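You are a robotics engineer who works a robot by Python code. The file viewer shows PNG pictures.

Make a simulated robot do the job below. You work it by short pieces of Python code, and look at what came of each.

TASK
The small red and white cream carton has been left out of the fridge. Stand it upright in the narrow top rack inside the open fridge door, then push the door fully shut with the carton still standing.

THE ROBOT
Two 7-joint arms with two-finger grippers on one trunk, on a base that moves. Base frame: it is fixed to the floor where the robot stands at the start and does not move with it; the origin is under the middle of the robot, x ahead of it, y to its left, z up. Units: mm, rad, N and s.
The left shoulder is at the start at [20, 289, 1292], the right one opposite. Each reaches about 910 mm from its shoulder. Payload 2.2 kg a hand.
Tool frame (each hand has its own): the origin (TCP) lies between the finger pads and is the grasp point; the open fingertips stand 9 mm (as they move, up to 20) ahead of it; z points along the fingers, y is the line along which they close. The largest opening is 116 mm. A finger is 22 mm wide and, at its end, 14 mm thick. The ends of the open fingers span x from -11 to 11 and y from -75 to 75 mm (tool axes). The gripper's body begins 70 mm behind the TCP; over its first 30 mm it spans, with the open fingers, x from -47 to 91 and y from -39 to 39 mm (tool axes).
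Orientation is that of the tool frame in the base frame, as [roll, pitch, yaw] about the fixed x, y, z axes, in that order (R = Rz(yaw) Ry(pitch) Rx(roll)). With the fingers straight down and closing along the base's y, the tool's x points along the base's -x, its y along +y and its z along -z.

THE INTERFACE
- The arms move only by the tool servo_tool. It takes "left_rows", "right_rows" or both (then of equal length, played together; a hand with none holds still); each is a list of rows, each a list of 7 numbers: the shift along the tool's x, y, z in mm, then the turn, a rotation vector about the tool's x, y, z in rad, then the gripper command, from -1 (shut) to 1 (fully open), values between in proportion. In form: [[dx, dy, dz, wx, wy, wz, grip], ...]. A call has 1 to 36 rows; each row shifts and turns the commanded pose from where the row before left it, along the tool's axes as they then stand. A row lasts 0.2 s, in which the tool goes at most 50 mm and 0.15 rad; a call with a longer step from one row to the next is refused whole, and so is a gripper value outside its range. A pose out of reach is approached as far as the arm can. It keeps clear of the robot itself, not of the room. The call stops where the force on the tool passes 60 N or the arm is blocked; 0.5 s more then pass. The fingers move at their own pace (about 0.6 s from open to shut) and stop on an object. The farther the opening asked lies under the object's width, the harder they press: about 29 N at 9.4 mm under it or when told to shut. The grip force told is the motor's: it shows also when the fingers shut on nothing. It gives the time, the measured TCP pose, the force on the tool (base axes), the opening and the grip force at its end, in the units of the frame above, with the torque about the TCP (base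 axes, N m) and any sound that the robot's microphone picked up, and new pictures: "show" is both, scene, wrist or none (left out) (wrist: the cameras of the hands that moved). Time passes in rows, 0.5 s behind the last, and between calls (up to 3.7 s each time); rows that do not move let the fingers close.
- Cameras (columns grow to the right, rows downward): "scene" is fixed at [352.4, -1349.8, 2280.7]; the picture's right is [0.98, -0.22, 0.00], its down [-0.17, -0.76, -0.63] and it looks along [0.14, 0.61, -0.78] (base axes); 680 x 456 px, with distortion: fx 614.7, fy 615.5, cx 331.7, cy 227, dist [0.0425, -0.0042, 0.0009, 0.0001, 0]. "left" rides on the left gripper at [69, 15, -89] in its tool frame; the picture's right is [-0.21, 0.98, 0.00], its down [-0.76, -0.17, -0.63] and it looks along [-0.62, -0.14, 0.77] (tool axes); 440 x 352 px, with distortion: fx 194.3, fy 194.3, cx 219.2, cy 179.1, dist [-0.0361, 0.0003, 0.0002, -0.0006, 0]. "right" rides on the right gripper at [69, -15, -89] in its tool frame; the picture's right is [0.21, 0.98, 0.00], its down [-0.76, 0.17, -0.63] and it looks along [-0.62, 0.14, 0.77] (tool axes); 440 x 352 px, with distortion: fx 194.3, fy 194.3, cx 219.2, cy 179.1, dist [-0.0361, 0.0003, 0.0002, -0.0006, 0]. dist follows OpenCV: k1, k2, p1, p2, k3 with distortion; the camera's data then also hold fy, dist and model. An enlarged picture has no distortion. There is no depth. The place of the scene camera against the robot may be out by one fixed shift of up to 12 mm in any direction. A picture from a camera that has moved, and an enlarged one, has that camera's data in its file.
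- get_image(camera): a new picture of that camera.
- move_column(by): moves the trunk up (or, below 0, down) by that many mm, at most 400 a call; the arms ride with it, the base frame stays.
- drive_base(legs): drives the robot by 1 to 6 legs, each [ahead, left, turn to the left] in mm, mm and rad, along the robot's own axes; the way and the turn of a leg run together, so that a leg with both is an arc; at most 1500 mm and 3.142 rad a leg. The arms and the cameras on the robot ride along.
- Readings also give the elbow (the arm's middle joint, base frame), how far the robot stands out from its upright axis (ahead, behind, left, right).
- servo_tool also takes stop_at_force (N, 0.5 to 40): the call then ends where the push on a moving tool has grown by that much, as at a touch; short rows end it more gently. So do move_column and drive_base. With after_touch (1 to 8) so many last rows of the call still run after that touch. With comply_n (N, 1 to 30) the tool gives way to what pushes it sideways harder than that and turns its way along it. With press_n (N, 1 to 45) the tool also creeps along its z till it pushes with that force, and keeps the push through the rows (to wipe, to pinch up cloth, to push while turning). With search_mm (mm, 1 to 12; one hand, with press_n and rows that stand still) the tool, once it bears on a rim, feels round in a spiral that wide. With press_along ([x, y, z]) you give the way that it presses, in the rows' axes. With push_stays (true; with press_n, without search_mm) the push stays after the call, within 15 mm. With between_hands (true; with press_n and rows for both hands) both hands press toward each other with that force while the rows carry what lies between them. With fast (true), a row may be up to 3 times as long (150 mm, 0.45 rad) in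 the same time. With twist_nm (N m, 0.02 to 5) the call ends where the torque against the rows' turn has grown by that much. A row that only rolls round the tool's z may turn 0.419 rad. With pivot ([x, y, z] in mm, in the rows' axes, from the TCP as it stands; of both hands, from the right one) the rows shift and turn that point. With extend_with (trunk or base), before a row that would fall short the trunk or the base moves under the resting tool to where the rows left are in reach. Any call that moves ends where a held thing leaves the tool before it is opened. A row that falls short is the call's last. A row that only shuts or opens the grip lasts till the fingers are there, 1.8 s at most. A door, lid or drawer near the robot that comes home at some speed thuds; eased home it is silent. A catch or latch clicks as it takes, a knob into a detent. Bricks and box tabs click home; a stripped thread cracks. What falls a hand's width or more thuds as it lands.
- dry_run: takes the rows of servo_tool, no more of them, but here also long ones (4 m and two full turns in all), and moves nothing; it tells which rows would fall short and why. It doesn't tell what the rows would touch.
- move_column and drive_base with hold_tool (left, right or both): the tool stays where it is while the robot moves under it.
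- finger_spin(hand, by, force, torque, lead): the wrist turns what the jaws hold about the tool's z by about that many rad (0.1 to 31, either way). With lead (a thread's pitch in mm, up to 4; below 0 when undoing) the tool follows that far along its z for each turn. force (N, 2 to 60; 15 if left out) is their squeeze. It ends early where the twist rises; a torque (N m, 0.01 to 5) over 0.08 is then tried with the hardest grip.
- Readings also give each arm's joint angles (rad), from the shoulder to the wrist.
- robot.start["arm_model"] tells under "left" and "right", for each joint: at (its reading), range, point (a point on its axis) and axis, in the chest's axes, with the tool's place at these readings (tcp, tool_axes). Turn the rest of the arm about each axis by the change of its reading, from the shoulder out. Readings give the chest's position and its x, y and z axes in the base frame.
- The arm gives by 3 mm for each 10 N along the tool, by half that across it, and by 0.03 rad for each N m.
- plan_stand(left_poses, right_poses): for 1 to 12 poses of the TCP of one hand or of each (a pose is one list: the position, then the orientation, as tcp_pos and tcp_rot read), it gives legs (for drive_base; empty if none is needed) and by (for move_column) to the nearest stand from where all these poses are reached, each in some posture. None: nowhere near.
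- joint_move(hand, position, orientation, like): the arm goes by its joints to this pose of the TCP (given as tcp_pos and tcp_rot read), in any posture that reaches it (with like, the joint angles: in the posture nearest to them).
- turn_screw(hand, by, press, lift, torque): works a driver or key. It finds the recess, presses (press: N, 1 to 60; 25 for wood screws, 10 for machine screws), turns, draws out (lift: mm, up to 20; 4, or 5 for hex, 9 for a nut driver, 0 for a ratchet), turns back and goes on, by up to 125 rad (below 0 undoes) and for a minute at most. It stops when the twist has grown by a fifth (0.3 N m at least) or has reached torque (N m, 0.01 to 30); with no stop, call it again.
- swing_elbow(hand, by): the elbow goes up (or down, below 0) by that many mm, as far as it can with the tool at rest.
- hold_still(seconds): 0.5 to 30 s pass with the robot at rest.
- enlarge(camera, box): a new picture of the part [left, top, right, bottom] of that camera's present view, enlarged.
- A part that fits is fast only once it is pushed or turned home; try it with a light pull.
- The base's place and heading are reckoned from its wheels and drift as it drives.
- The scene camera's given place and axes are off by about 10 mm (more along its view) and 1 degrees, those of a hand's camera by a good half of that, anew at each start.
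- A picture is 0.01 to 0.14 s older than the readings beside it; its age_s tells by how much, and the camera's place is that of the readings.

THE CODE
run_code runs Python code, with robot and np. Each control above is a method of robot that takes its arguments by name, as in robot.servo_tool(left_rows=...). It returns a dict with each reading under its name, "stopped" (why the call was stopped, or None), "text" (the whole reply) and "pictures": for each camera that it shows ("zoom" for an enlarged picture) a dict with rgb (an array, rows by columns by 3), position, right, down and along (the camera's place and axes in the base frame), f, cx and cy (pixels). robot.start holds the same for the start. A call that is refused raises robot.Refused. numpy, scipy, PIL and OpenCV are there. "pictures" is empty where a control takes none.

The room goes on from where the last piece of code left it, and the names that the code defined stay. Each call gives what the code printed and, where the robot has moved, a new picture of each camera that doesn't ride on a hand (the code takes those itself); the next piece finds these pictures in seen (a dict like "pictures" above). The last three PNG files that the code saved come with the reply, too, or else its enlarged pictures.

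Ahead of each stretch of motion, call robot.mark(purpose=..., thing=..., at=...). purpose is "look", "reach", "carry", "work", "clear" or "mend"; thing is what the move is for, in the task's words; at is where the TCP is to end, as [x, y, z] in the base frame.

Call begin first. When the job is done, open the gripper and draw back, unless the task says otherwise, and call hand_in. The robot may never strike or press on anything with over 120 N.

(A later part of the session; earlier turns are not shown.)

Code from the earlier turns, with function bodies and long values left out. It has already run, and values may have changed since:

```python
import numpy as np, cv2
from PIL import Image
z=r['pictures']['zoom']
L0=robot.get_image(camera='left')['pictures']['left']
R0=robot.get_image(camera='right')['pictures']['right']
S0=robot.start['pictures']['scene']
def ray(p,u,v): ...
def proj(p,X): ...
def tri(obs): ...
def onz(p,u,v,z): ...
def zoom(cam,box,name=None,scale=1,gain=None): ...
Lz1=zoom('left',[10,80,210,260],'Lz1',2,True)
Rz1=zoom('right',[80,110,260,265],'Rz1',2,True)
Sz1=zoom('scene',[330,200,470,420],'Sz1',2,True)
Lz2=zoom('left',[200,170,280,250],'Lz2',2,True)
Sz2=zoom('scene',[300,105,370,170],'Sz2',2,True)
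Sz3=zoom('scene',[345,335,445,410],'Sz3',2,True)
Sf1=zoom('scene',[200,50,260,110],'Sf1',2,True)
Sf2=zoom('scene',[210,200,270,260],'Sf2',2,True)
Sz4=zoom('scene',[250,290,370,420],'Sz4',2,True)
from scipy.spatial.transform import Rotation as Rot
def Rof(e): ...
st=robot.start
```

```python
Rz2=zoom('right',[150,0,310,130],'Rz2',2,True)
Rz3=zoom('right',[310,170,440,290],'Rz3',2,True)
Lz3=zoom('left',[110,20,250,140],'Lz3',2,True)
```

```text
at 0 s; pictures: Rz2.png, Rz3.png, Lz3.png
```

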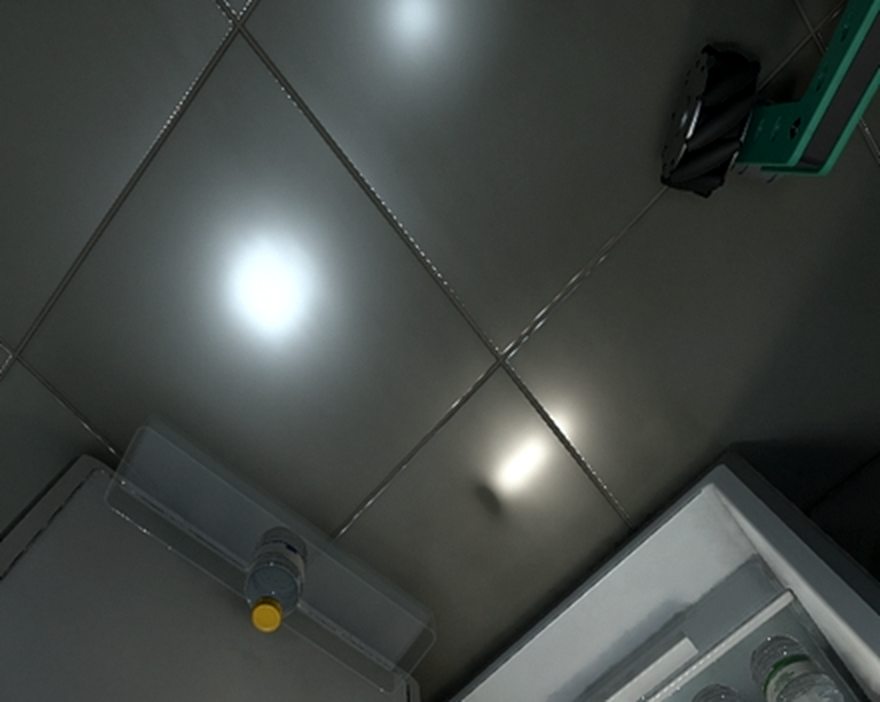

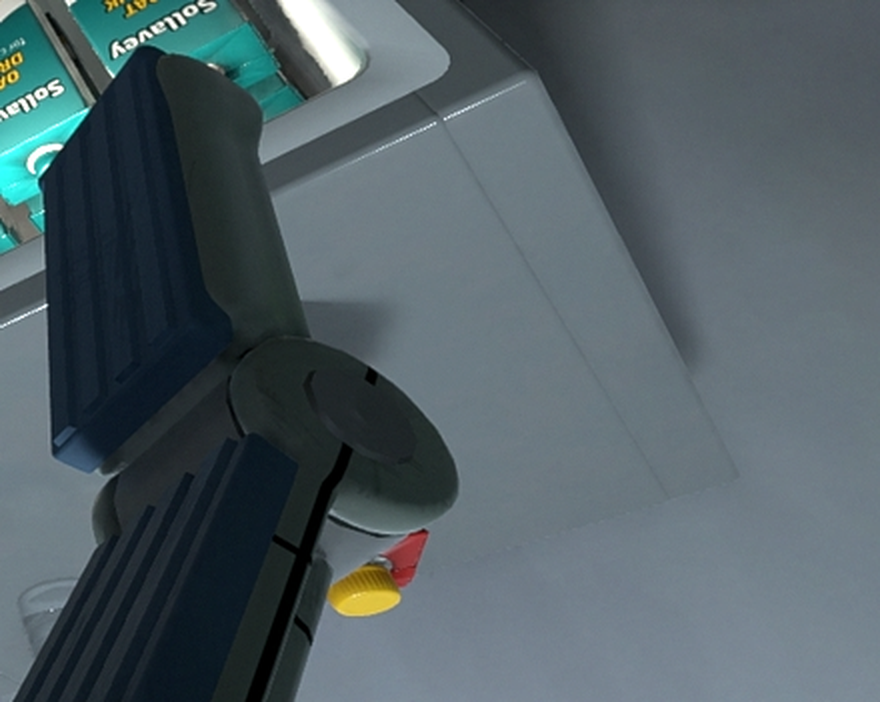

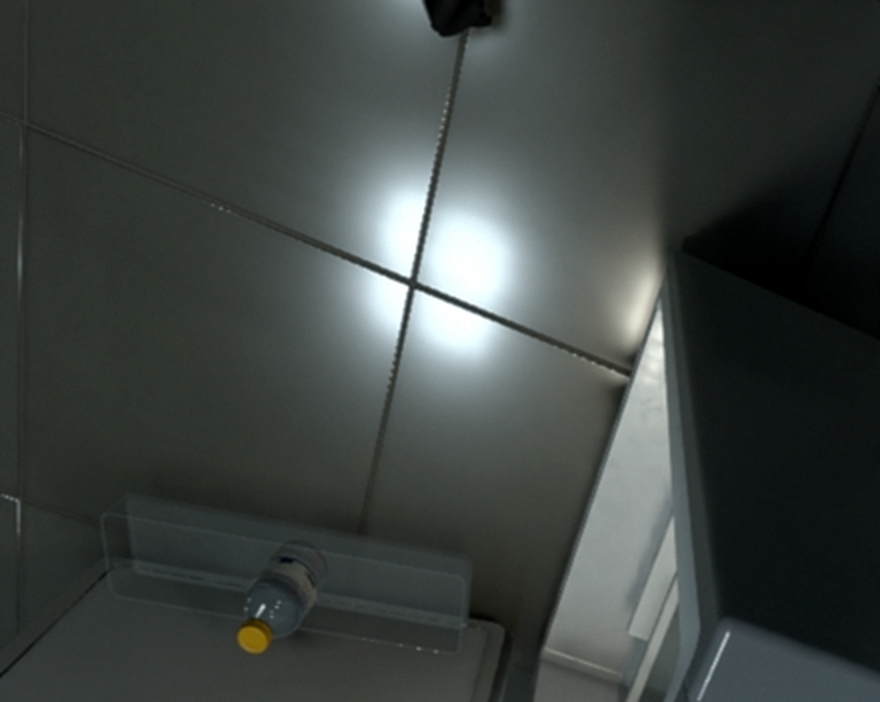

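```python
from scipy.optimize import least_squares
def corr(p,c):
    q=dict(p); A=np.array([p['right'],p['down'],p['along']],float).T
    A2=A@Rot.from_rotvec(c[:3]).as_matrix()
    q['right'],q['down'],q['along']=A2.T
    q['position']=np.array(p['position'],float)+A@c[3:6]
    return q
def h(U,V): return ((U-.5)/2,(V-.5)/2)
# name: list of (cam, pic, u, v, sigma px)
OBS={
 'cap':[('S',Sz2,*h(660,196),1.5),('L',Lz2,*h(428,566),1),('R',Rz3,*h(366,602),1)],
 'ct_fl':[('S',Sz2,*h(474,245),1.5),('L',Lz2,*h(438,428),1),('R',Rz3,*h(428,531),1)],
 'ct_fr':[('S',Sz2,*h(660,376),1.5),('L',Lz2,*h(279,524),1)],
 'ct_bl':[('S',Sz2,*h(655,130),1.5),('L',Lz2,*h(571,518),1)],
 'ct_br':[('S',Sz2,*h(845,260),1.5),('L',Lz2,*h(412,608),1.5)],
 'cb_fl':[('S',Sz2,*h(476,685),2),('L',Lz2,*h(397,111),1.5)],
 'cb_fr':[('S',Sz2,*h(648,807),2),('L',Lz2,*h(272,199),1.5)],
 'bcap':[('S',Sz3,*h(363,814),1.5),('L',Lz3,*h(253,639),.7),('R',Rz2,*h(266,618),.7)],
 'tile0':[('S',Sz4,*h(537,741),1),('L',Lz3,*h(413,284),.7),('R',Rz2,*h(502,360),.7)],
 'tile1':[('L',Lz3,*h(25,123),1),('R',Rz2,*h(238,24),.7)],
 'tile2':[('L',Lz3,*h(20,497),1),('R',Rz2,*h(16,354),.7)],
 'f_fl':[('S',z,85.5,270,1.5),('L',Lz3,*h(724,617),2),('R',Rz3,*h(536,70),2)],
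 'f_bl':[('S',z,211,68.5,1.5),('R',Rz3,*h(740,477),1.5),('L',L0,383,182,1.5)],
 'f_fr':[('S',Sz1,*h(838,27),1.5),('L',Lz1,*h(702,652),1.5),('R',Rz1,*h(730,677),1.5)],
 'f_br':[('S',z,551,151,1.5)],
}
KNOWN=[]
for hnd,p,uv in (('left',Sf1,(650,774)),('right',Sf2,(690,840))):
    T=np.array(st[hnd+'_tcp_pos']);Rm=Rof(st[hnd+'_tcp_rot'])
    KNOWN.append(('S',p,*h(*uv),T+Rm@[0,-71,8],6))
ZC={'tile0':0,'tile1':0,'tile2':0}
SAME=[['ct_fl','ct_fr','ct_bl','ct_br'],['cb_fl','cb_fr','f_fl','f_bl','f_fr','f_br']]
def BA(extra=None,verbose=True):
    names=list(OBS)
    X0=[]
    for n in names:
        o=OBS[n]
        X0.append(tri([(a[1],a[2],a[3]) for a in o])[0] if len(o)>1 else onz(o[0][1],o[0][2],o[0][3],1010))
    def un(x): return {'S':x[0:6],'L':x[6:12],'R':x[12:18]},dict(zip(names,x[18:].reshape(-1,3)))
    def res(x):
        C,P=un(x); r=[]
        for k,s in (('S',1),('L',.55),('R',.55)):
            r+=list(C[k][:3]/(0.012*s))+list(C[k][3:]/(np.array([10,10,14]) if k=='S' else np.array([4,4,5])))
        for n in names:
            for cam,p,u,v,s in OBS[n]: r+=list((proj(corr(p,C[cam]),P[n])-[u,v])/s)
        for cam,p,u,v,X,s in KNOWN: r+=list((proj(corr(p,C[cam]),X)-[u,v])/s)
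        for n,zz in ZC.items(): r.append((P[n][2]-zz)/2)
        for g in SAME:
            m=np.mean([P[n][2] for n in g]); r+=[(P[n][2]-m)/1.5 for n in g]
        if extra: r+=extra(C,P)
        return np.array(r)
    s=least_squares(res,np.r_[np.zeros(18),np.ravel(X0)],x_scale=np.r_[np.tile([.01]*3+[5]*3,3),np.ones(3*len(names))*5])
    C,P=un(s.x)
    cov=np.linalg.inv(s.jac.T@s.jac); sd=np.sqrt(np.diag(cov)); Cs,Ps=un(sd)
    if verbose:
        print('cost',2*s.cost,len(s.fun)-len(s.x))
        for k in C: print(k,C[k][:3].round(4),C[k][3:].round(1),Cs[k].round(3))
        for n in names: print(n,P[n].round(1),Ps[n].round(1),[(proj(corr(p,C[cam]),P[n])-[u,v]).round(1).tolist() for cam,p,u,v,_ in OBS[n]])
        for cam,p,u,v,X,_ in KNOWN: print((proj(corr(p,C[cam]),X)-[u,v]).round(1))
    return C,P
def ex(C,P):
    r=list((P['ct_fl']-P['cb_fl'])[:2]/1)+list((P['ct_fr']-P['cb_fr'])[:2]/1)
    r+=list((P['f_fl']+P['f_br']-P['f_fr']-P['f_bl'])[:2]/3)
    a=P['f_fr']-P['f_fl'];b=P['f_bl']-P['f_fl']; r.append(a@b/np.linalg.norm(a)/3)
    a=P['tile0']-P['tile1'];b=P['tile2']-P['tile1']; r.append(a@b/np.linalg.norm(a)/2)
    return r
C,P=BA(ex)
```

```text
cost 28.640933779682744 52
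S [ 0.0027  0.0159 -0.0025] [14.5 -3.9 -5. ] [3.000e-03 3.000e-03 3.000e-03 5.106e+00 4.819e+00 6.060e+00]
L [0.0078 0.0089 0.0056] [-2.4 -3.8 -4.2] [0.003 0.004 0.004 2.91  2.332 2.669]
R [-0.0037 -0.0073 -0.0018] [ 0.1 -1.9  3.5] [0.003 0.003 0.003 2.728 2.424 2.629]
cap [ 684.3  -62.4 1135.5] [2.2 2.9 2.6] [[0.1, 1.3], [0.3, 0.9], [0.8, -0.9]]
ct_fl [ 648.1  -53.4 1122. ] [2.1 2.9 2.6] [[-0.0, 0.3], [-0.1, -0.1], [-0.5, 0.5]]
ct_fr [ 676.2  -98.6 1121.9] [2.1 2.9 2.6] [[0.1, -0.6], [-0.1, -0.4]]
ct_bl [ 692.   -25.5 1121.2] [2.3 3.  2.7] [[-0.0, -0.2], [-0.1, 0.0]]
ct_br [ 720.8  -71.8 1121.2] [2.3 3.  2.7] [[0.4, -1.0], [-0.9, -0.9]]
cb_fl [ 648.5  -54.1 1000.4] [2.2 3.  2.8] [[0.5, -0.7], [0.4, -1.5]]
cb_fr [ 675.9  -98.3 1000.5] [2.2 2.9 2.8] [[0.7, 0.7], [0.1, -0.2]]
bcap [ 707.4 -552.4  304.3] [3.9 4.  3.4] [[-0.3, 0.2], [0.1, 0.3], [0.0, -0.1]]
tile0 [ 4.635e+02 -3.368e+02  1.000e-01] [4.5 4.4 1.9] [[0.0, -0.0], [0.0, -0.3], [-0.2, 0.2]]
tile1 [ 2.412e+02 -6.754e+02 -2.000e-01] [4.8 4.9 2. ] [[-0.3, -0.2], [0.1, 0.2]]
tile2 [ 5.782e+02 -8.965e+02  2.000e-01] [5.3 5.5 1.9] [[0.6, 0.4], [-0.2, -0.3]]
f_fl [492.4 -40.8 998.8] [2.2 3.  2.9] [[-1.0, 0.0], [-0.1, 0.7], [-0.2, 1.5]]
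f_bl [742.8 338.7 999. ] [3.7 5.2 3.1] [[-0.7, 0.7], [0.4, 0.4], [0.4, 1.2]]
f_fr [ 923.6 -323.8  999.1] [3.3 3.3 3. ] [[-0.6, -1.0], [-0.7, 1.0], [-0.6, -0.9]]
f_br [1173.2   56.   999.5] [4.7 5.4 3.2] [[0.3, 0.0]]
[-4.7  2. ]
[2.4 0.1]
at 0 s; pictures: none, as the robot has not moved
```

```python
Rz4=zoom('right',[100,118,170,178],'Rz4',2,True)
Rz5=zoom('right',[190,165,260,260],'Rz5',2,True)
Sz5=zoom('scene',[360,205,445,290],'Sz5',2,True)
```

```text
at 0 s; pictures: Rz4.png, Rz5.png, Sz5.png
```

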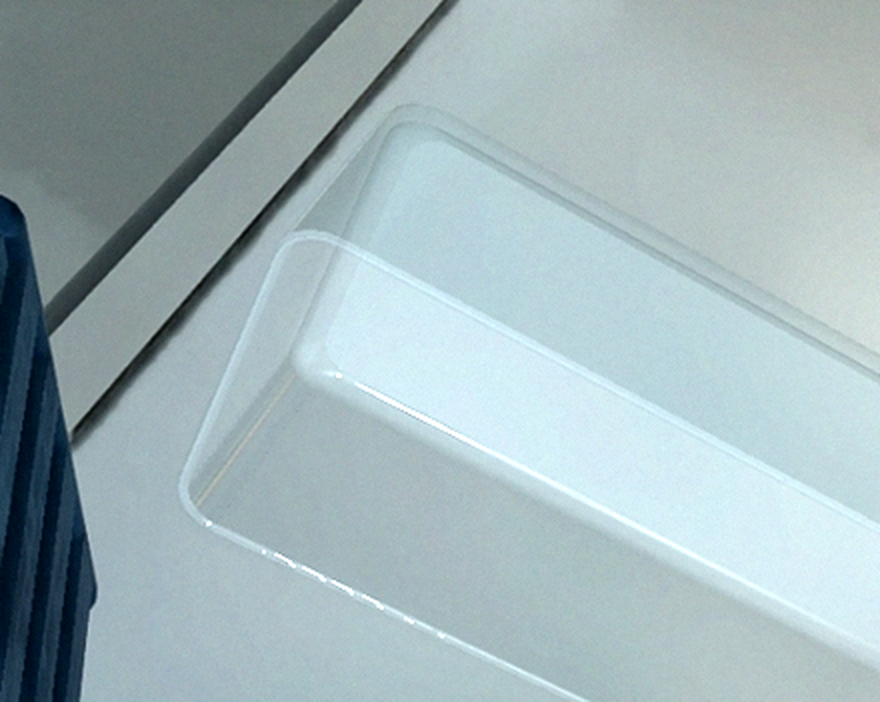

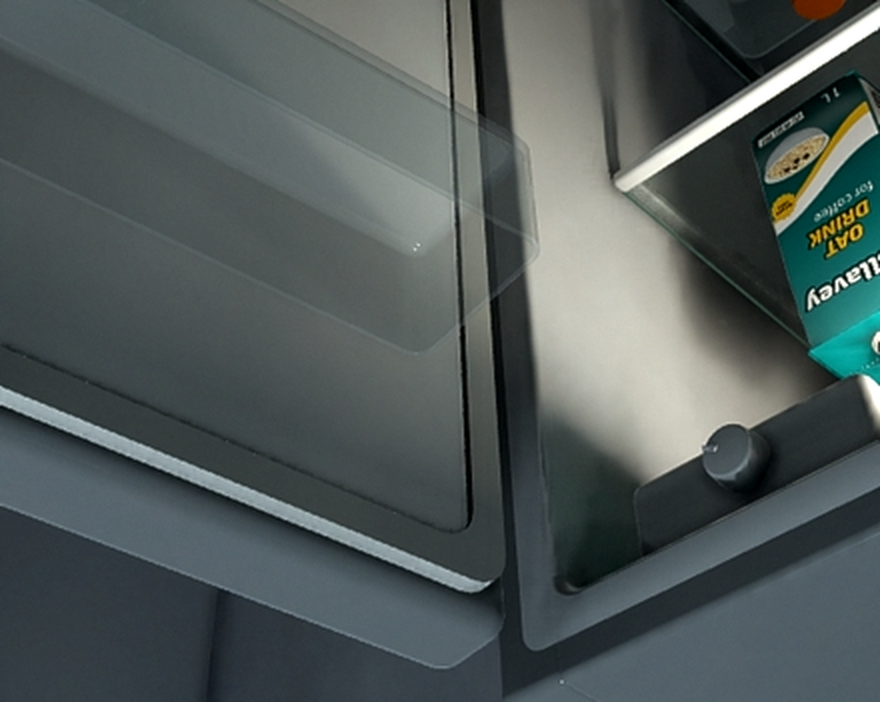

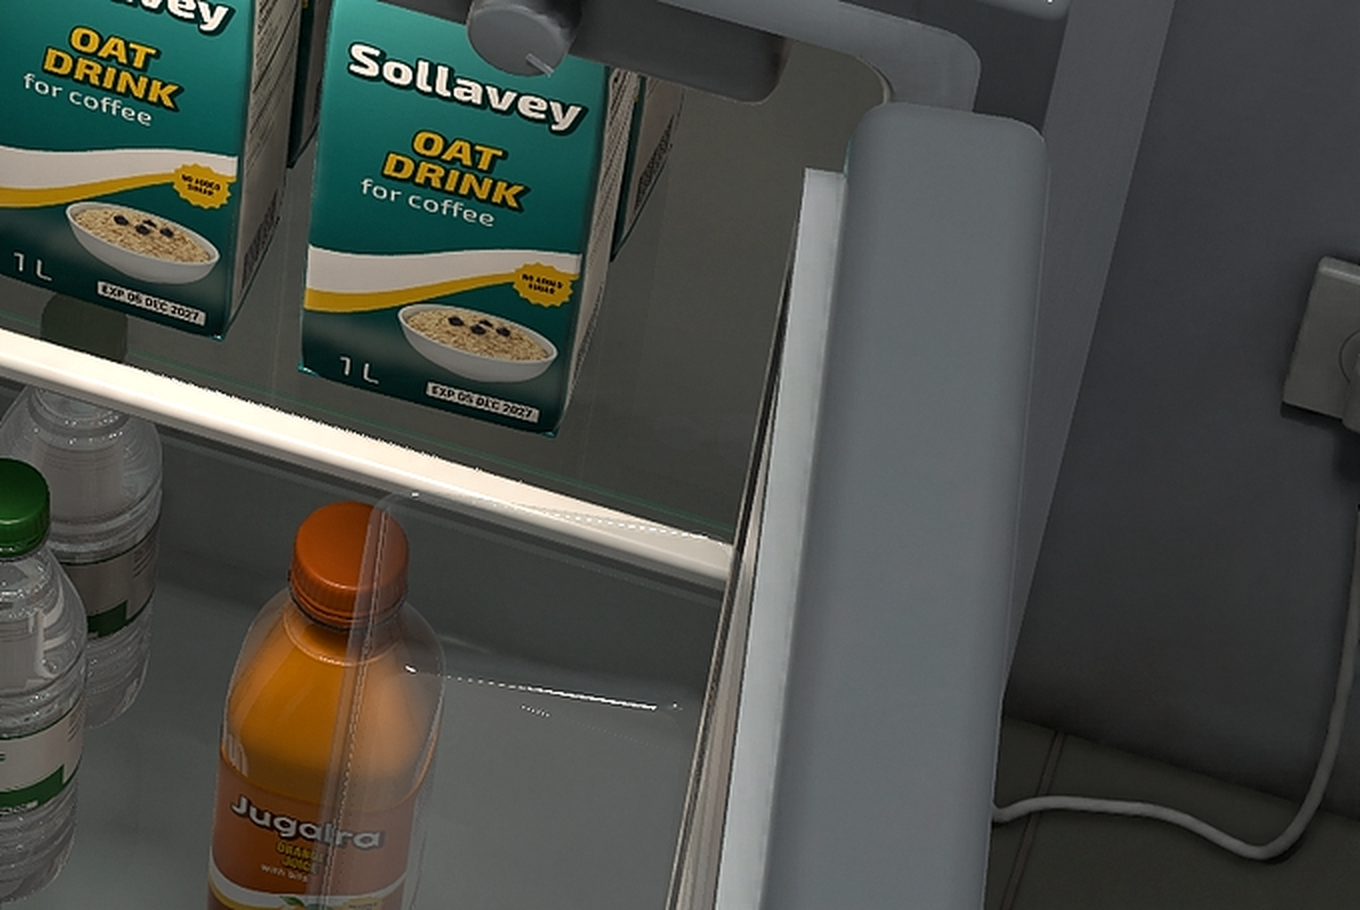

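```python
Lz4=zoom('left',[5,155,95,245],'Lz4',2,True)
Lz5=zoom('left',[120,170,200,255],'Lz5',2,True)
Sz6=zoom('scene',[380,340,680,456],'Sz6',2,True)
```

```text
at 0 s; pictures: Lz4.png, Lz5.png, Sz6.png
```

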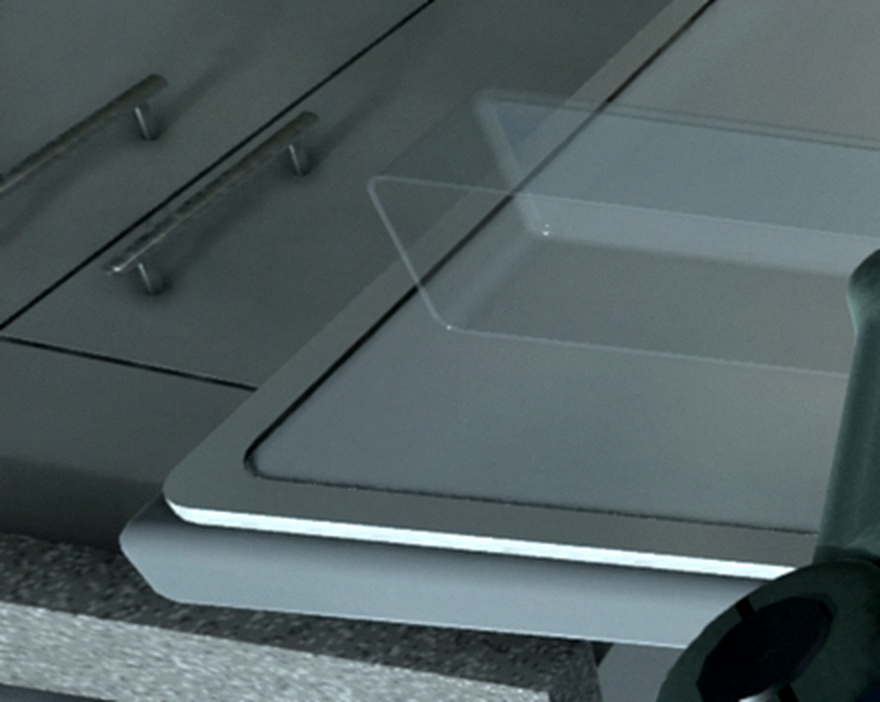

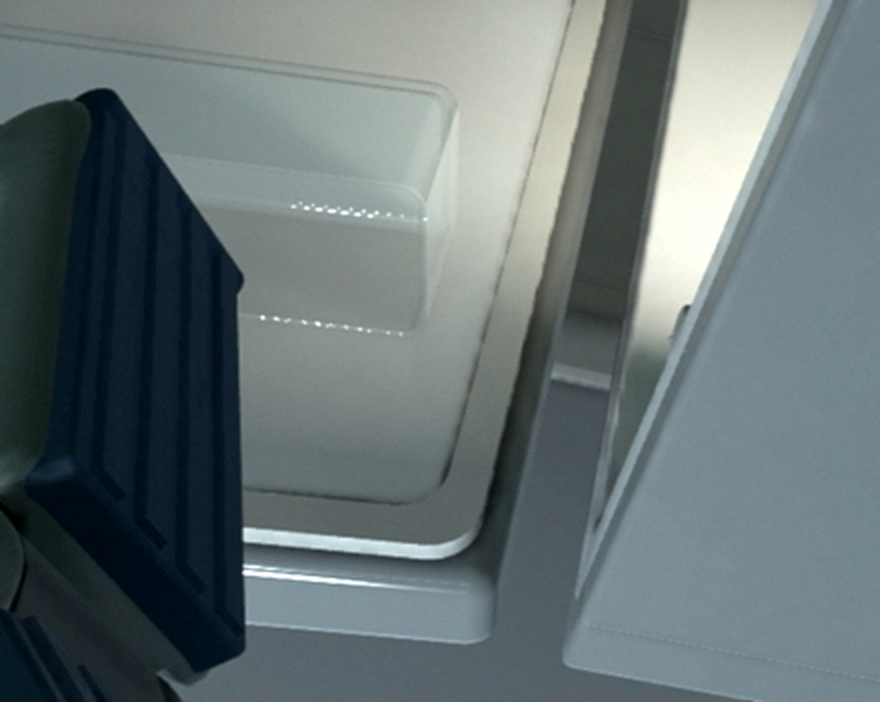

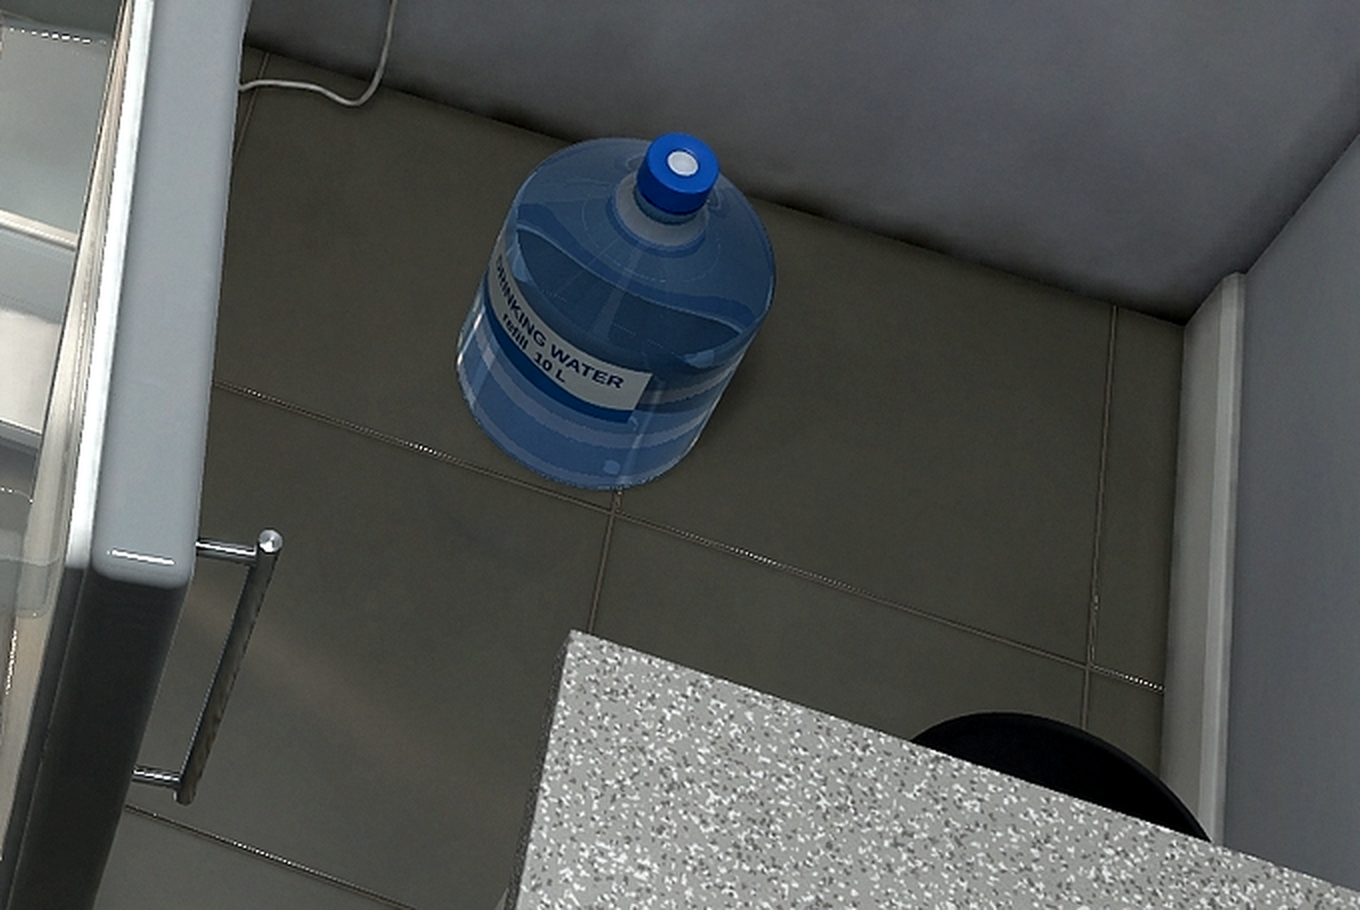

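```python
def cp(cam,p): return corr(p,C[cam])
O=np.array([923.6,-323.8,0])
LN={ # along-door lines
 'rimF':[('R',Rz4,400,267),('R',Rz4,870,522),('R',Rz5,100,5),('R',Rz5,420,180),('L',Lz4,400,180),('L',Lz4,840,233),('L',Lz5,200,160),('L',Lz5,390,184),('S',Sz3,177,490),('S',Sz3,248,30),('S',Sz5,371,520),('S',Sz5,310,890)],
 'rimB':[('R',Rz4,265,552),('R',Rz4,580,699),('R',Rz5,10,162),('R',Rz5,390,346),('L',Lz4,470,331),('L',Lz4,840,373),('L',Lz5,263,318),('L',Lz5,400,334),('S',Sz3,655,560)],
 'floorB':[('R',Rz4,370,391),('R',Rz4,800,612),('R',Rz5,380,232),('L',Lz4,560,236),('L',Lz4,840,272),('L',Lz5,300,207),('L',Lz5,400,217)],
 'botF':[('R',Rz4,450,113),('R',Rz4,870,348),('R',Rz5,290,3),('R',Rz5,500,125),('L',Lz4,500,90),('L',Lz4,860,137),('L',Lz5,20,29),('L',Lz5,430,82)],
 'gasketTop':[('R',Rz5,10,390),('R',Rz5,470,579),('L',Lz4,190,509),('L',Lz4,780,565),('L',Lz5,250,529),('L',Lz5,430,546),('S',Sz3,744,10),('S',Sz3,678,560),('S',Sz5,804,180),('S',Sz5,717,900)],
 'doorOut':[('R',Rz5,10,511),('R',Rz5,420,664),('L',Lz4,190,603),('L',Lz4,680,646),('L',Lz5,250,626),('L',Lz5,460,643),('S',Sz3,1068,10),('S',Sz3,1010,620),('S',Sz5,1044,160),('S',Sz5,980,900)],
}
EN={ # across lines, z of rim
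 'endFree':[('R',Rz4,270,275),('R',Rz4,190,465),('L',Lz4,378,205),('L',Lz4,436,312),('S',Sz3,240,549),('S',Sz3,600,607)],
 'endHinge':[('R',Rz5,520,274),('R',Rz5,445,340),('L',Lz5,425,230),('L',Lz5,422,310),('S',Sz5,430,495),('S',Sz5,700,535)],
}
def axes(th): 
    a=np.array([np.cos(th),np.sin(th),0]); n=np.array([np.sin(th),-np.cos(th),0]); return a,n
def ld(cam,p,U,V,X,dirn):
    o,d=ray(cp(cam,p),*h(U,V)); m=np.cross(d,dirn); return (X-o)@m/np.linalg.norm(m)
def fitrack():
  def res(x):
    a,n=axes(x[0]); r=[]
    for i,k in enumerate(LN):
        X=O+n*x[1+2*i]+[0,0,x[2+2*i]]
        r+=[ld(*o,X,a) for o in LN[k]]
    for j,k in enumerate(EN):
        X=O+a*x[1+2*len(LN)+j]+[0,0,x[2]]
        r+=[ld(*o,X,n) for o in EN[k]]
    return np.array(r)
  s=least_squares(res,[-1.95]+[100,800]*len(LN)+[450,50])
  x=s.x; print('theta',np.degrees(x[0]),axes(x[0]))
  for i,k in enumerate(LN): print(k,x[1+2*i:3+2*i].round(1))
  print(x[-2:].round(1)); print(s.fun.round(1)); return x
xr=fitrack()
a,n=axes(xr[0])
def dc(X): X=np.array(X)-O; return np.array([X@a,X@n,X[2]]).round(1)
for nm,p,U,V,zz in (('door free out',Sz3,1008,660,995),('door free in',Sz3,732,620,995),('door hinge out',Sz5,1048,120,995),('door hinge in',Sz5,853,100,995),('handle top',Sz3,1214,549,930),('handle top',Sz3,1214,549,960),('counter',Sz6,570,631,900),('counter',Sz6,520,900,900),('counter',Sz6,1350,888,900),('wall',Sz6,260,48,0),('wall',Sz6,1183,324,0)):
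    X=onz(cp('S',p),*h(U,V),zz); print(nm,X,dc(X))
print('counter corner',tri([(cp('S',Sz6),*h(570,631)),(cp('L',Lz4),*h(548,692))]))
print('water bottle cap',tri([(cp('S',z),430,190),(cp('L',L0),270,252)]), onz(cp('S',z),430,187,1000))
```

```text
theta -112.94350083915596 (array([-0.38982323, -0.9208897 ,  0.        ]), array([-0.9208897 ,  0.38982323,  0.        ]))
rimF [158.4 872.5]
rimB [ 59.5 871.6]
floorB [ 68.2 806.3]
botF [162.6 806.3]
gasketTop [ 59.3 985.6]
doorOut [ -1.4 993.5]
[493.1  89.6]
[-1.5 -0.2 -1.8  0.2 -0.1 -1.2 -0.1  0.   1.5  0.3  0.8  1.   0.5  0.
 -0.9  0.8 -0.6 -0.7  0.4  0.5 -0.1 -0.7 -0.   0.8  0.8  1.6 -0.7 -1.8
  0.4  0.2 -1.2  0.6  0.1 -0.4  0.5 -0.3 -0.1 -0.1  0.3 -0.6  0.4  0.1
 -0.3 -0.3  0.4  0.2  0.3 -0.4  0.2 -0.6  0.7 -0.2  0.8  0.2 -0.8 -0.1
 -0.3 -0.3  1.6  1.  -0.3 -0.9 -1.  -0.1 -0.6  1.4  0.1  0.1]
door free out [ 711.9 -828.3  995. ] [547.1  -1.7 995. ]
door free in [ 664.8 -809.8  995. ] [548.4  48.9 995. ]
door hinge out [ 910.9 -355.3  995. ] [ 3.40e+01 -6.00e-01  9.95e+02]
door hinge in [ 863.9 -338.2  995. ] [ 36.5  49.4 995. ]
handle top [ 775.6 -788.7  930. ] [485.8 -44.9 930. ]
handle top [ 766.6 -801.2  960. ] [500.8 -41.5 960. ]
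counter [ 919.6 -857.2  900. ] [ 492.8 -204.2  900. ]
counter [ 841.3 -980.5  900. ] [ 636.8 -180.2  900. ]
counter [ 1241.3 -1064.2   900. ] [ 558.  -581.2  900. ]
wall [1218.2   96.6    0. ] [-502.  -107.4    0. ]
wall [1950.1 -380.6    0. ] [-347.8 -967.4    0. ]
counter corner (array([ 912.3, -863. ,  913.7]), [1.8, 1.8])
water bottle cap (array([ 979.9,   11.3, 1010.5]), [7.2, 7.2]) [ 981.5   18.8 1000. ]
at 0 s; pictures: none, as the robot has not moved
```

```python
u=P['f_fl']-P['f_fr'];u[2]=0;W=np.linalg.norm(u);u/=W; w=np.array([-u[1],u[0],0]); print(W,u,w)
thc=np.arctan2(u[1],u[0])-2*np.pi; dth=thc-xr[0]; print(np.degrees(thc),np.degrees(dth))
R2=np.array([[np.cos(dth),-np.sin(dth)],[np.sin(dth),np.cos(dth)]])
po=(O+a*291.5+n*59.3)[:2]; pc=(O+u*W/2+w*1)[:2]
H=np.r_[np.linalg.solve(np.eye(2)-R2,pc-R2@po),0]; print('hinge',H,dc(H))
def fc(X): X=np.array(X)-O; return np.array([X@u,X@w,X[2]]).round(1)
k=tri([(cp('S',Sz5),*h(518,33)),(cp('R',Rz5),*h(728,454))]); print('knob',k,fc(k[0]))
k=tri([(cp('S',Sz5),*h(556,435)),(cp('R',Rz5),*h(752,140))]); print('oat corner',k,fc(k[0]))
k=tri([(cp('S',Sz4),*h(58,618)),(cp('R',Rz2),*h(685,122))]); print('wheel hub',k)
Sc=cp('S',S0)
for nm,uv,zz in (('wheelFR',(236,368),50),('wheelRR',(87,400),50),('wheelFL',(224,290),50),('img bl',(0,455),0),('img b',(200,455),0),('img b',(340,455),0),('img l',(0,300),0),('cab',(184,258),0),('cab',(220,212),0),('cab top',(128,180),900)):
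    print(nm,onz(Sc,*uv,zz))
Rc=cp('R',R0); Lc=cp('L',L0)
for uv in ((0,15),(125,115),(0,0),(100,0),(200,0)): print(uv,onz(Rc,*uv,0))
for uv in ((0,0),(0,60),(0,112),(100,0)): print(uv,onz(Lc,*uv,0))
Sz7=zoom('scene',[0,0,300,456],'Sz7',2,True)
Sz8=zoom('scene',[160,110,280,260],'Sz8',2,True)
```

```text
515.7308371394687 [-0.83599366  0.5487391   0.        ] [-0.5487391  -0.83599366  0.        ]
-213.28055290751092 -100.33705206835496
hinge [ 892.39368223 -356.16049637    0.        ] [42.  16.1  0. ]
knob (array([ 808.9, -240.2,  924. ]), [0.2, 0.2]) [141.8  -6.9 924. ]
oat corner (array([ 882.5, -132.7,  585.7]), [0.0, 0.0]) [ 139.2 -137.2  585.7]
wheel hub (array([ 216.4, -218.2,   25.2]), [1.7, 1.7])
wheelFR [ 276.5 -200.4   50. ]
wheelRR [-284.3 -205.8   50. ]
wheelFL [272.1 173.7  50. ]
img bl [-594.  -322.8    0. ]
img b [ 104.  -487.6    0. ]
img b [ 603.  -601.1    0. ]
img l [-667.   365.6    0. ]
cab [112.1 421.2   0. ]
cab [303.1 663.1   0. ]
cab top [ 68.5  58.  900. ]
(0, 15) [  482.4 -1726.5     0. ]
(125, 115) [  943.  -1063.4     0. ]
(0, 0) [  410.6 -1699.5     0. ]
(100, 0) [  322.8 -1150.9     0. ]
(200, 0) [ 221.7 -635.5    0. ]
(0, 0) [  -85.4 -1158.5     0. ]
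(0, 60) [  158.2 -1405.      0. ]
(0, 112) [  433.9 -1700.3     0. ]
(100, 0) [  65.1 -615.6    0. ]
at 0 s; pictures: Sz7.png, Sz8.png
```

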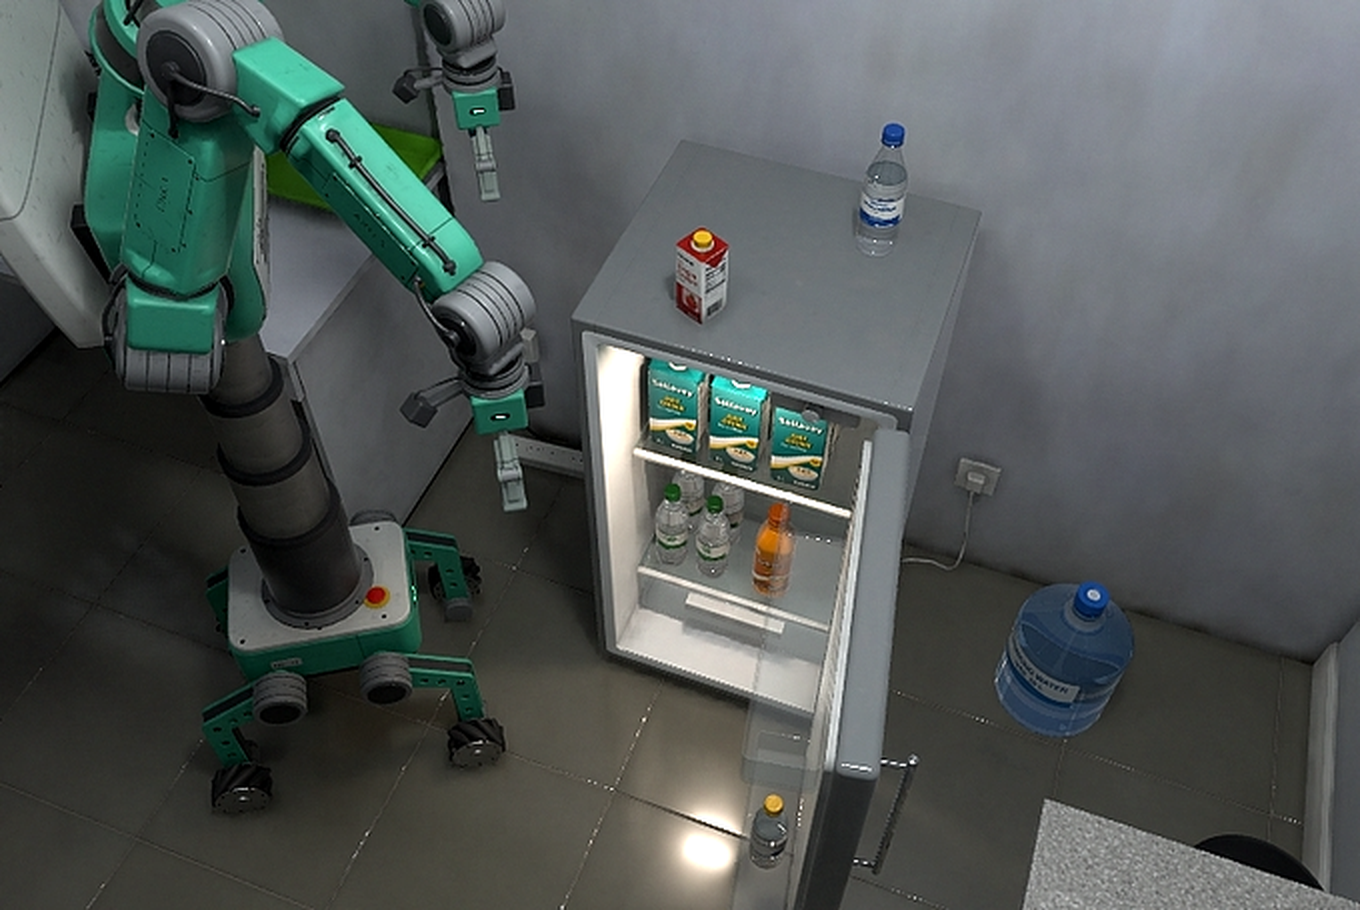

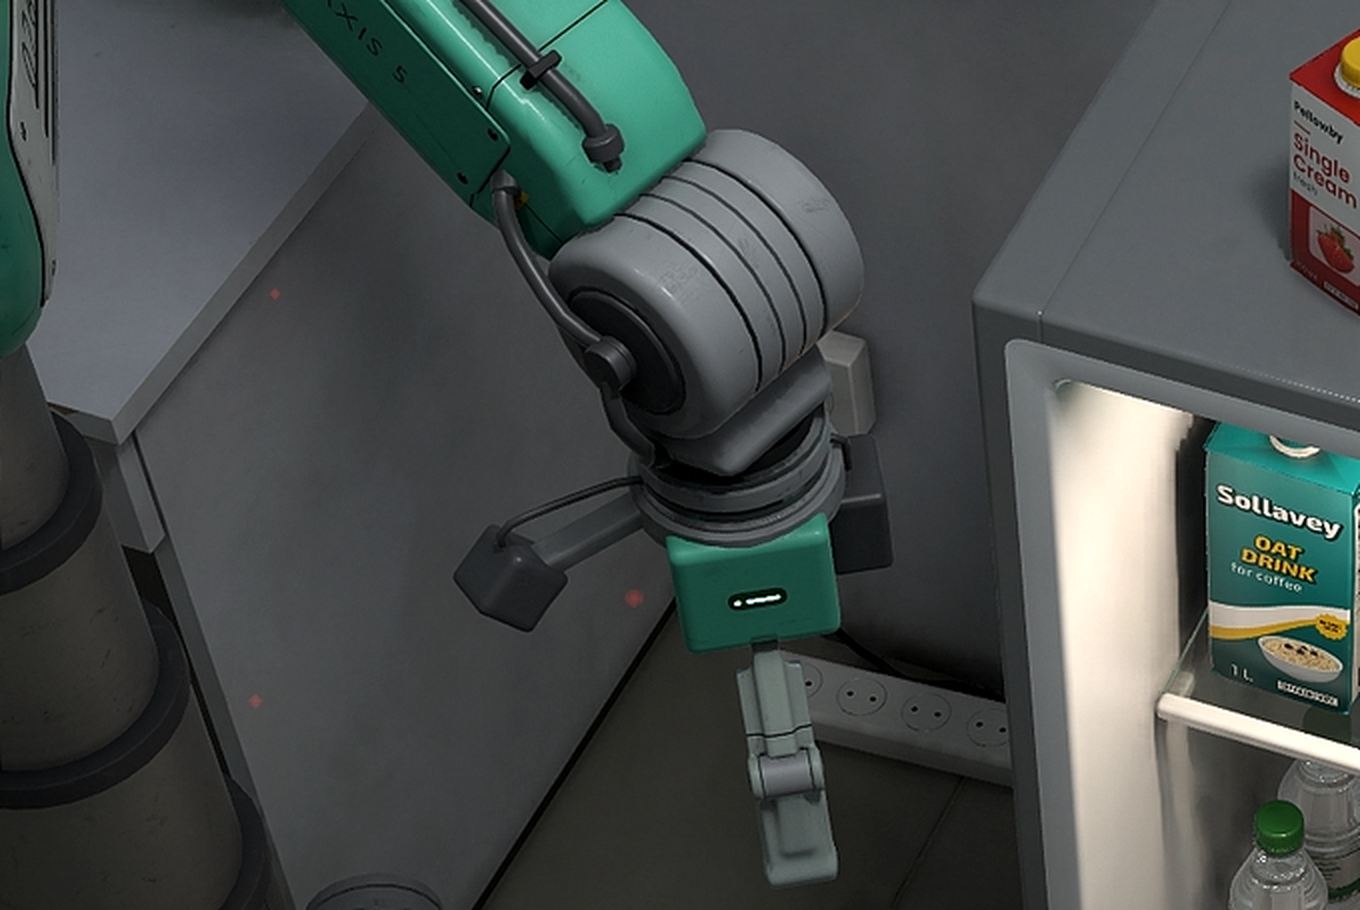

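```python
def onplane(p,U,V,X,nrm):
    o,d=ray(p,U,V); return o+d*((X-o)@nrm)/(d@nrm)
R5=cp('R',Rz5)
for nm,uv,ww in (('housing hinge-side low',(638,488),-22),('housing other low',(862,374),-22),('ceiling edge',(700,527),1),('ceiling edge',(860,447),1)):
    print(nm,fc(onplane(R5,*h(*uv),O+w*ww,w)))
zc=cp('S',z)
for nm,uv,ww in (('ceil',(200,322),1),('ceil',(130,304),1),('housing',(310,371),-22),('housing',(411,397),-22)):
    print(nm,fc(onplane(zc,*uv,O+w*ww,w)))
from scipy.spatial.transform import Slerp
from scipy.interpolate import CubicSpline, PchipInterpolator
def Rht(head,tilt):
    hd,t=np.radians(head),np.radians(tilt)
    f=np.array([np.cos(hd),np.sin(hd),0]); y=np.array([-np.sin(hd),np.cos(hd),0])
    zz=f*np.sin(t)+np.array([0,0,-np.cos(t)]); return np.array([np.cross(y,zz),y,zz]).T
def torows(p0,R0_,poses):
    rows=[];p=np.array(p0,float);R=R0_
    for q,Q,g in poses:
        rows.append([*map(float,R.T@(np.array(q)-p)),*map(float,Rot.from_matrix(R.T@Q).as_rotvec()),float(g)]);p=np.array(q,float);R=Q
    return rows
def bez(pts,t):
    pts=np.array(pts,float)
    while len(pts)>1: pts=pts[:-1]*(1-t)+pts[1:]*t
    return pts[0]
def ease(t,r=0.25):
    v=1/(1-r)
    return v*t*t/(2*r) if t<r else (1-v*(1-t)**2/(2*r) if t>1-r else v*(t-r/2))
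def curve(pts,Ra,Rb,N,g0,g1=None,rot=(0,1)):
    g1=g0 if g1 is None else g1
    ts=np.linspace(0,1,400);B=np.array([bez(pts,t) for t in ts]);s=np.r_[0,np.cumsum(np.linalg.norm(np.diff(B,axis=0),axis=1))];s/=s[-1]
    sl=Slerp([0,1],Rot.from_matrix([Ra,Rb]));out=[]
    for i in range(1,N+1):
        e=ease(i/N);f=float(np.clip((e-rot[0])/(rot[1]-rot[0]),0,1))
        out.append((bez(pts,np.interp(e,s,ts)),sl(f).as_matrix(),g0+(g1-g0)*e))
    return out
def cur(r,hand='right'): return np.array(r[hand+'_tcp_pos'],float),Rof(r[hand+'_tcp_rot'])
def chk(rows): A=np.array(rows);print(len(A),'rows, max step',np.linalg.norm(A[:,:3],axis=1).max().round(1),np.linalg.norm(A[:,3:6],axis=1).max().round(3))
p0,Rr0=cur(st)
TILT=35
Rg=Rht(32.2,TILT); G=np.array([684.3,-62.3,1093.]); pre=G-Rg[:,2]*110
path1=curve([p0,[470,-330,1250],pre-Rg[:,2]*70,pre],Rr0,Rg,16,1)
rows1=torows(p0,Rr0,path1);chk(rows1)
print(robot.dry_run(right_rows=rows1)['text'])
Rp=Rht(-22.94,TILT); PL=O+a*355+n*114+[0,0,808+93]; print(pre,PL)
print(robot.dry_run(right_rows=torows(p0,Rr0,path1+[(G,Rg,1),(G+[0,0,50],Rg,1),(PL+[0,0,230],Rp,1),(PL+[0,0,100],Rp,1),(PL,Rp,1)]))['text'])
```

```text
housing hinge-side low [ 78.8 -22.  904. ]
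housing other low [211.  -22.  906.4]
ceiling edge [124.2   1.  959.5]
ceiling edge [209.5   1.  959.7]
ceil [355.    1.  963.6]
ceil [453.1   1.  960.4]
housing [209.4 -22.  903.1]
housing [ 72.5 -22.  908.2]
16 rows, max step 41.0 0.069
every row is in reach
[ 630.91078932  -95.9209803  1183.10672487] [ 680.23132628 -606.2759966   901.        ]
every row is in reach
at 0 s; pictures: scene
```

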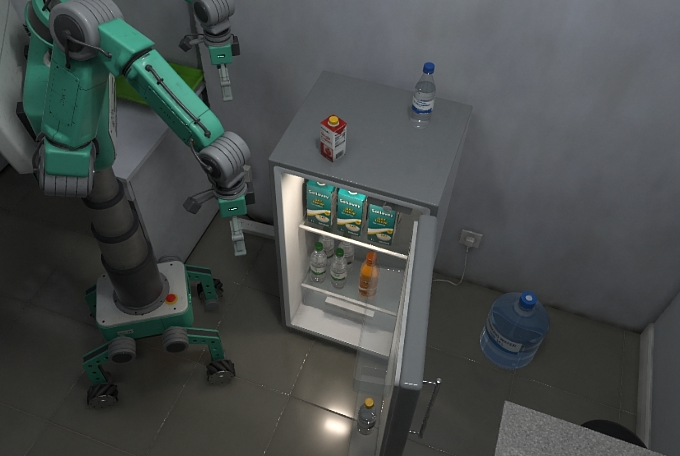

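```python
path1=curve([p0,[490,-370,1240],pre-Rg[:,2]*45+[0,-15,0],pre],Rr0,Rg,16,1,0.6)
rows1=torows(p0,Rr0,path1);chk(rows1)
d=robot.dry_run(right_rows=rows1)['text'];print(d)
assert 'every row' in d
robot.mark(purpose='reach',thing='cream carton',at=G.tolist())
r=robot.servo_tool(right_rows=rows1,show='wrist');print(r['text'])
R1=r['pictures']['right'];Image.fromarray(R1['rgb']).resize((880,704),Image.LANCZOS).save('R1.png')
pp=proj(cp('R',R1),[P[k] for k in ('cap','ct_fl','ct_fr','ct_bl','ct_br','cb_fl','cb_fr')]);print(pp)
lo=pp.min(0)-15;hi=pp.max(0)+15
Rz6=zoom('right',[int(lo[0]),int(lo[1]),int(hi[0]),int(hi[1])],'Rz6',2,True)
print(proj(cp('R',Rz6),[P[k] for k in ('cap','ct_fl','ct_fr','ct_bl','ct_br','cb_fl','cb_fr')])*2+.5)
```

```text
16 rows, max step 40.6 0.069
every row is in reach
clock: 4.3
left_tcp_pos: [397.4, -42.9, 1296.2]
left_tcp_rot: [3.141, -0.001, -3.141]
left_wrist_force: [1.5, 0.0, -0.8]
left_ft_torque: [-0.02, 0.03, 0.01]
left_width: 114.4
left_finger_force: 0.2
left_joint angles: [2.658, -0.119, 0.892, 1.557, -0.326, -1.201, 0.979]
left_elbow: [204.6, 220.1, 1601.9]
right_tcp_pos: [628.7, -96.1, 1184.2]
right_tcp_rot: [-3.136, 0.612, -2.582]
right_wrist_force: [0.3, 0.1, -0.2]
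right_ft_torque: [-0.03, 0.02, 0.02]
right_width: 91.9
right_finger_force: 0.0
right_joint angles: [2.503, -0.201, 0.157, 1.641, 0.771, -0.326, -0.969]
right_elbow: [257.8, -212.5, 1558.6]
right joints allow a turn about the tool's z of: [0.524, -3.491]
trunk travel left (down, up): [-435.0, 55.0]
robot x, y, heading: [-1.7, 1.2, -0.0]
stands out: [677.0, 298.0, 351.0, 357.0]
chest position: [5.2, -0.8, 1290.5]
chest axes: [[1.0, 0.0, -0.0039], [0.0, 1.0, 0.0007], [0.0039, -0.0007, 1.0]]
[[215.0904044  146.1278915 ]
 [252.1116157  125.71966519]
 [190.90791088 112.30969804]
 [237.23463996 148.91214141]
 [188.75652798 139.29900466]
 [260.31767837  26.33241583]
 [212.21058537  12.74193816]]
Traceback (most recent call last):
  File "code13", line 11, in <module>
    Rz6=zoom('right',[int(lo[0]),int(lo[1]),int(hi[0]),int(hi[1])],'Rz6',2,True)
  File "code3", line 30, in zoom
    p=robot.enlarge(camera=cam,box=box)['pictures']['zoom']
      ~~~~~~~~~~~~~^^^^^^^^^^^^^^^^^^^^
Refused: -2 is not a number from 0 to 352
at 4 s; pictures: scene, R1.png
```

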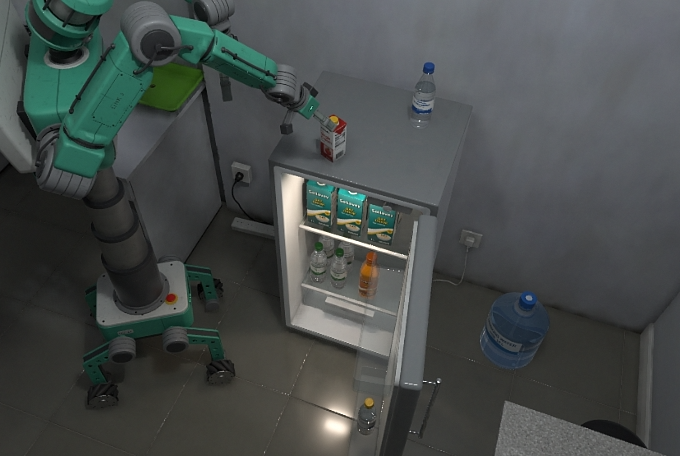

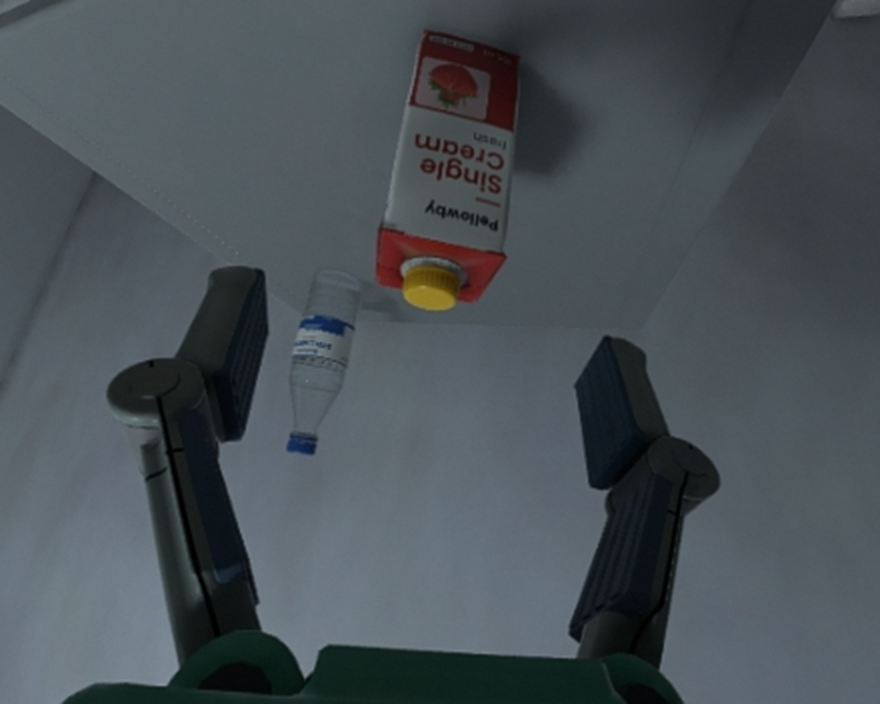

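```python
for k,uv in (('cap',(430,296)),('ct_fl',(507,256)),('ct_fr',(379,228)),('cb_fl',(521,57)),('cb_fr',(424,29))):
    OBS[k].append(('R',R1,*h(*uv),1))
OBS['f_bl'].append(('R',R1,*h(644,329),1))
C,P=BA(ex,False)
cc=np.mean([P[k] for k in ('ct_fl','ct_fr','ct_bl','ct_br')],0);zb=(P['cb_fl'][2]+P['cb_fr'][2])/2;print(cc,P['cap'],zb)
xr=fitrack()
G=np.array([cc[0],cc[1],zb+93]); assert np.linalg.norm(G-[684.3,-62.3,1093])<6
p,R=cur(r)
gq=lambda mm:mm/58-1
path=curve([p,G],R,Rg,6,0.6,rot=(0,.5))
rows=torows(p,R,path);chk(rows)
r=robot.servo_tool(right_rows=rows+[[0,0,0,0,0,0,0.6],[0,0,0,0,0,0,gq(46)]],show='wrist');print(r['text'])
Rw2=r['pictures']['right'];Image.fromarray(Rw2['rgb']).resize((880,704),Image.LANCZOS).save('R2.png')
Sz9=zoom('scene',[290,95,370,170],'Sz9',2,True)
```

```text
[ 683.54081459  -62.51864575 1122.58942267] [ 683.55758713  -62.6415957  1136.52151302] 1001.6765708659168
theta -112.99569692779004 (array([-0.39066199, -0.9205342 ,  0.        ]), array([-0.9205342 ,  0.39066199,  0.        ]))
rimF [158.9 872.8]
rimB [ 59.5 871.4]
floorB [ 70.  807.9]
botF [164.  807.7]
gasketTop [ 59.5 985.7]
doorOut [ -1.2 993.7]
[492.9  89.6]
[-1.9 -0.5 -2.1  0.1 -0.3 -1.2 -0.   0.1  2.   0.7  0.7  1.1  0.2 -0.2
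 -1.1  0.8 -0.6 -0.6  0.6  0.8  0.  -0.9 -0.   1.   0.6  1.6 -0.6 -1.7
  0.2  0.2 -1.1  0.7  0.  -0.4  0.5 -0.2 -0.4 -0.1  0.1 -0.6  0.5  0.3
 -0.1  0.1 -0.1  0.1  0.1 -0.3 -0.1 -0.6  0.8  0.   0.9  0.5 -1.2 -0.2
 -0.2 -0.2  1.6  1.  -0.4 -1.2 -1.  -0.1 -0.3  1.6 -0.2 -0.3]
6 rows, max step 24.5 0.003
clock: 6.8
left_tcp_pos: [398.4, -42.0, 1296.0]
left_tcp_rot: [3.141, -0.001, -3.141]
left_wrist_force: [0.5, 0.0, 0.9]
left_mean force: [-0.05, 0.17, 0.17]
left_ft_torque: [0.01, -0.01, 0.0]
left_width: 114.4
left_finger_force: 0.0
left_joint angles: [2.658, -0.119, 0.892, 1.557, -0.326, -1.201, 0.981]
left_elbow: [204.6, 220.1, 1601.9]
right_tcp_pos: [682.7, -62.4, 1097.3]
right_tcp_rot: [3.132, 0.61, -2.577]
right_wrist_force: [-0.8, 0.7, 1.4]
right_mean force: [-0.34, 0.02, 0.58]
right_ft_torque: [-0.03, 0.02, -0.02]
right_width: 52.8
right_finger_force: 24.3
right_joint angles: [2.21, -0.255, 0.134, 1.368, 0.747, -0.297, -0.934]
right_elbow: [318.2, -191.8, 1476.3]
right joints allow a turn about the tool's z of: [0.524, -3.491]
trunk travel left (down, up): [-435.0, 55.0]
robot x, y, heading: [-1.7, 1.2, -0.0]
stands out: [721.0, 298.0, 352.0, 359.0]
chest position: [5.4, -0.3, 1290.5]
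chest axes: [[1.0, 0.0, -0.004], [0.0, 1.0, 0.0003], [0.004, -0.0003, 1.0]]
at 7 s; pictures: scene, R2.png, Sz9.png
```

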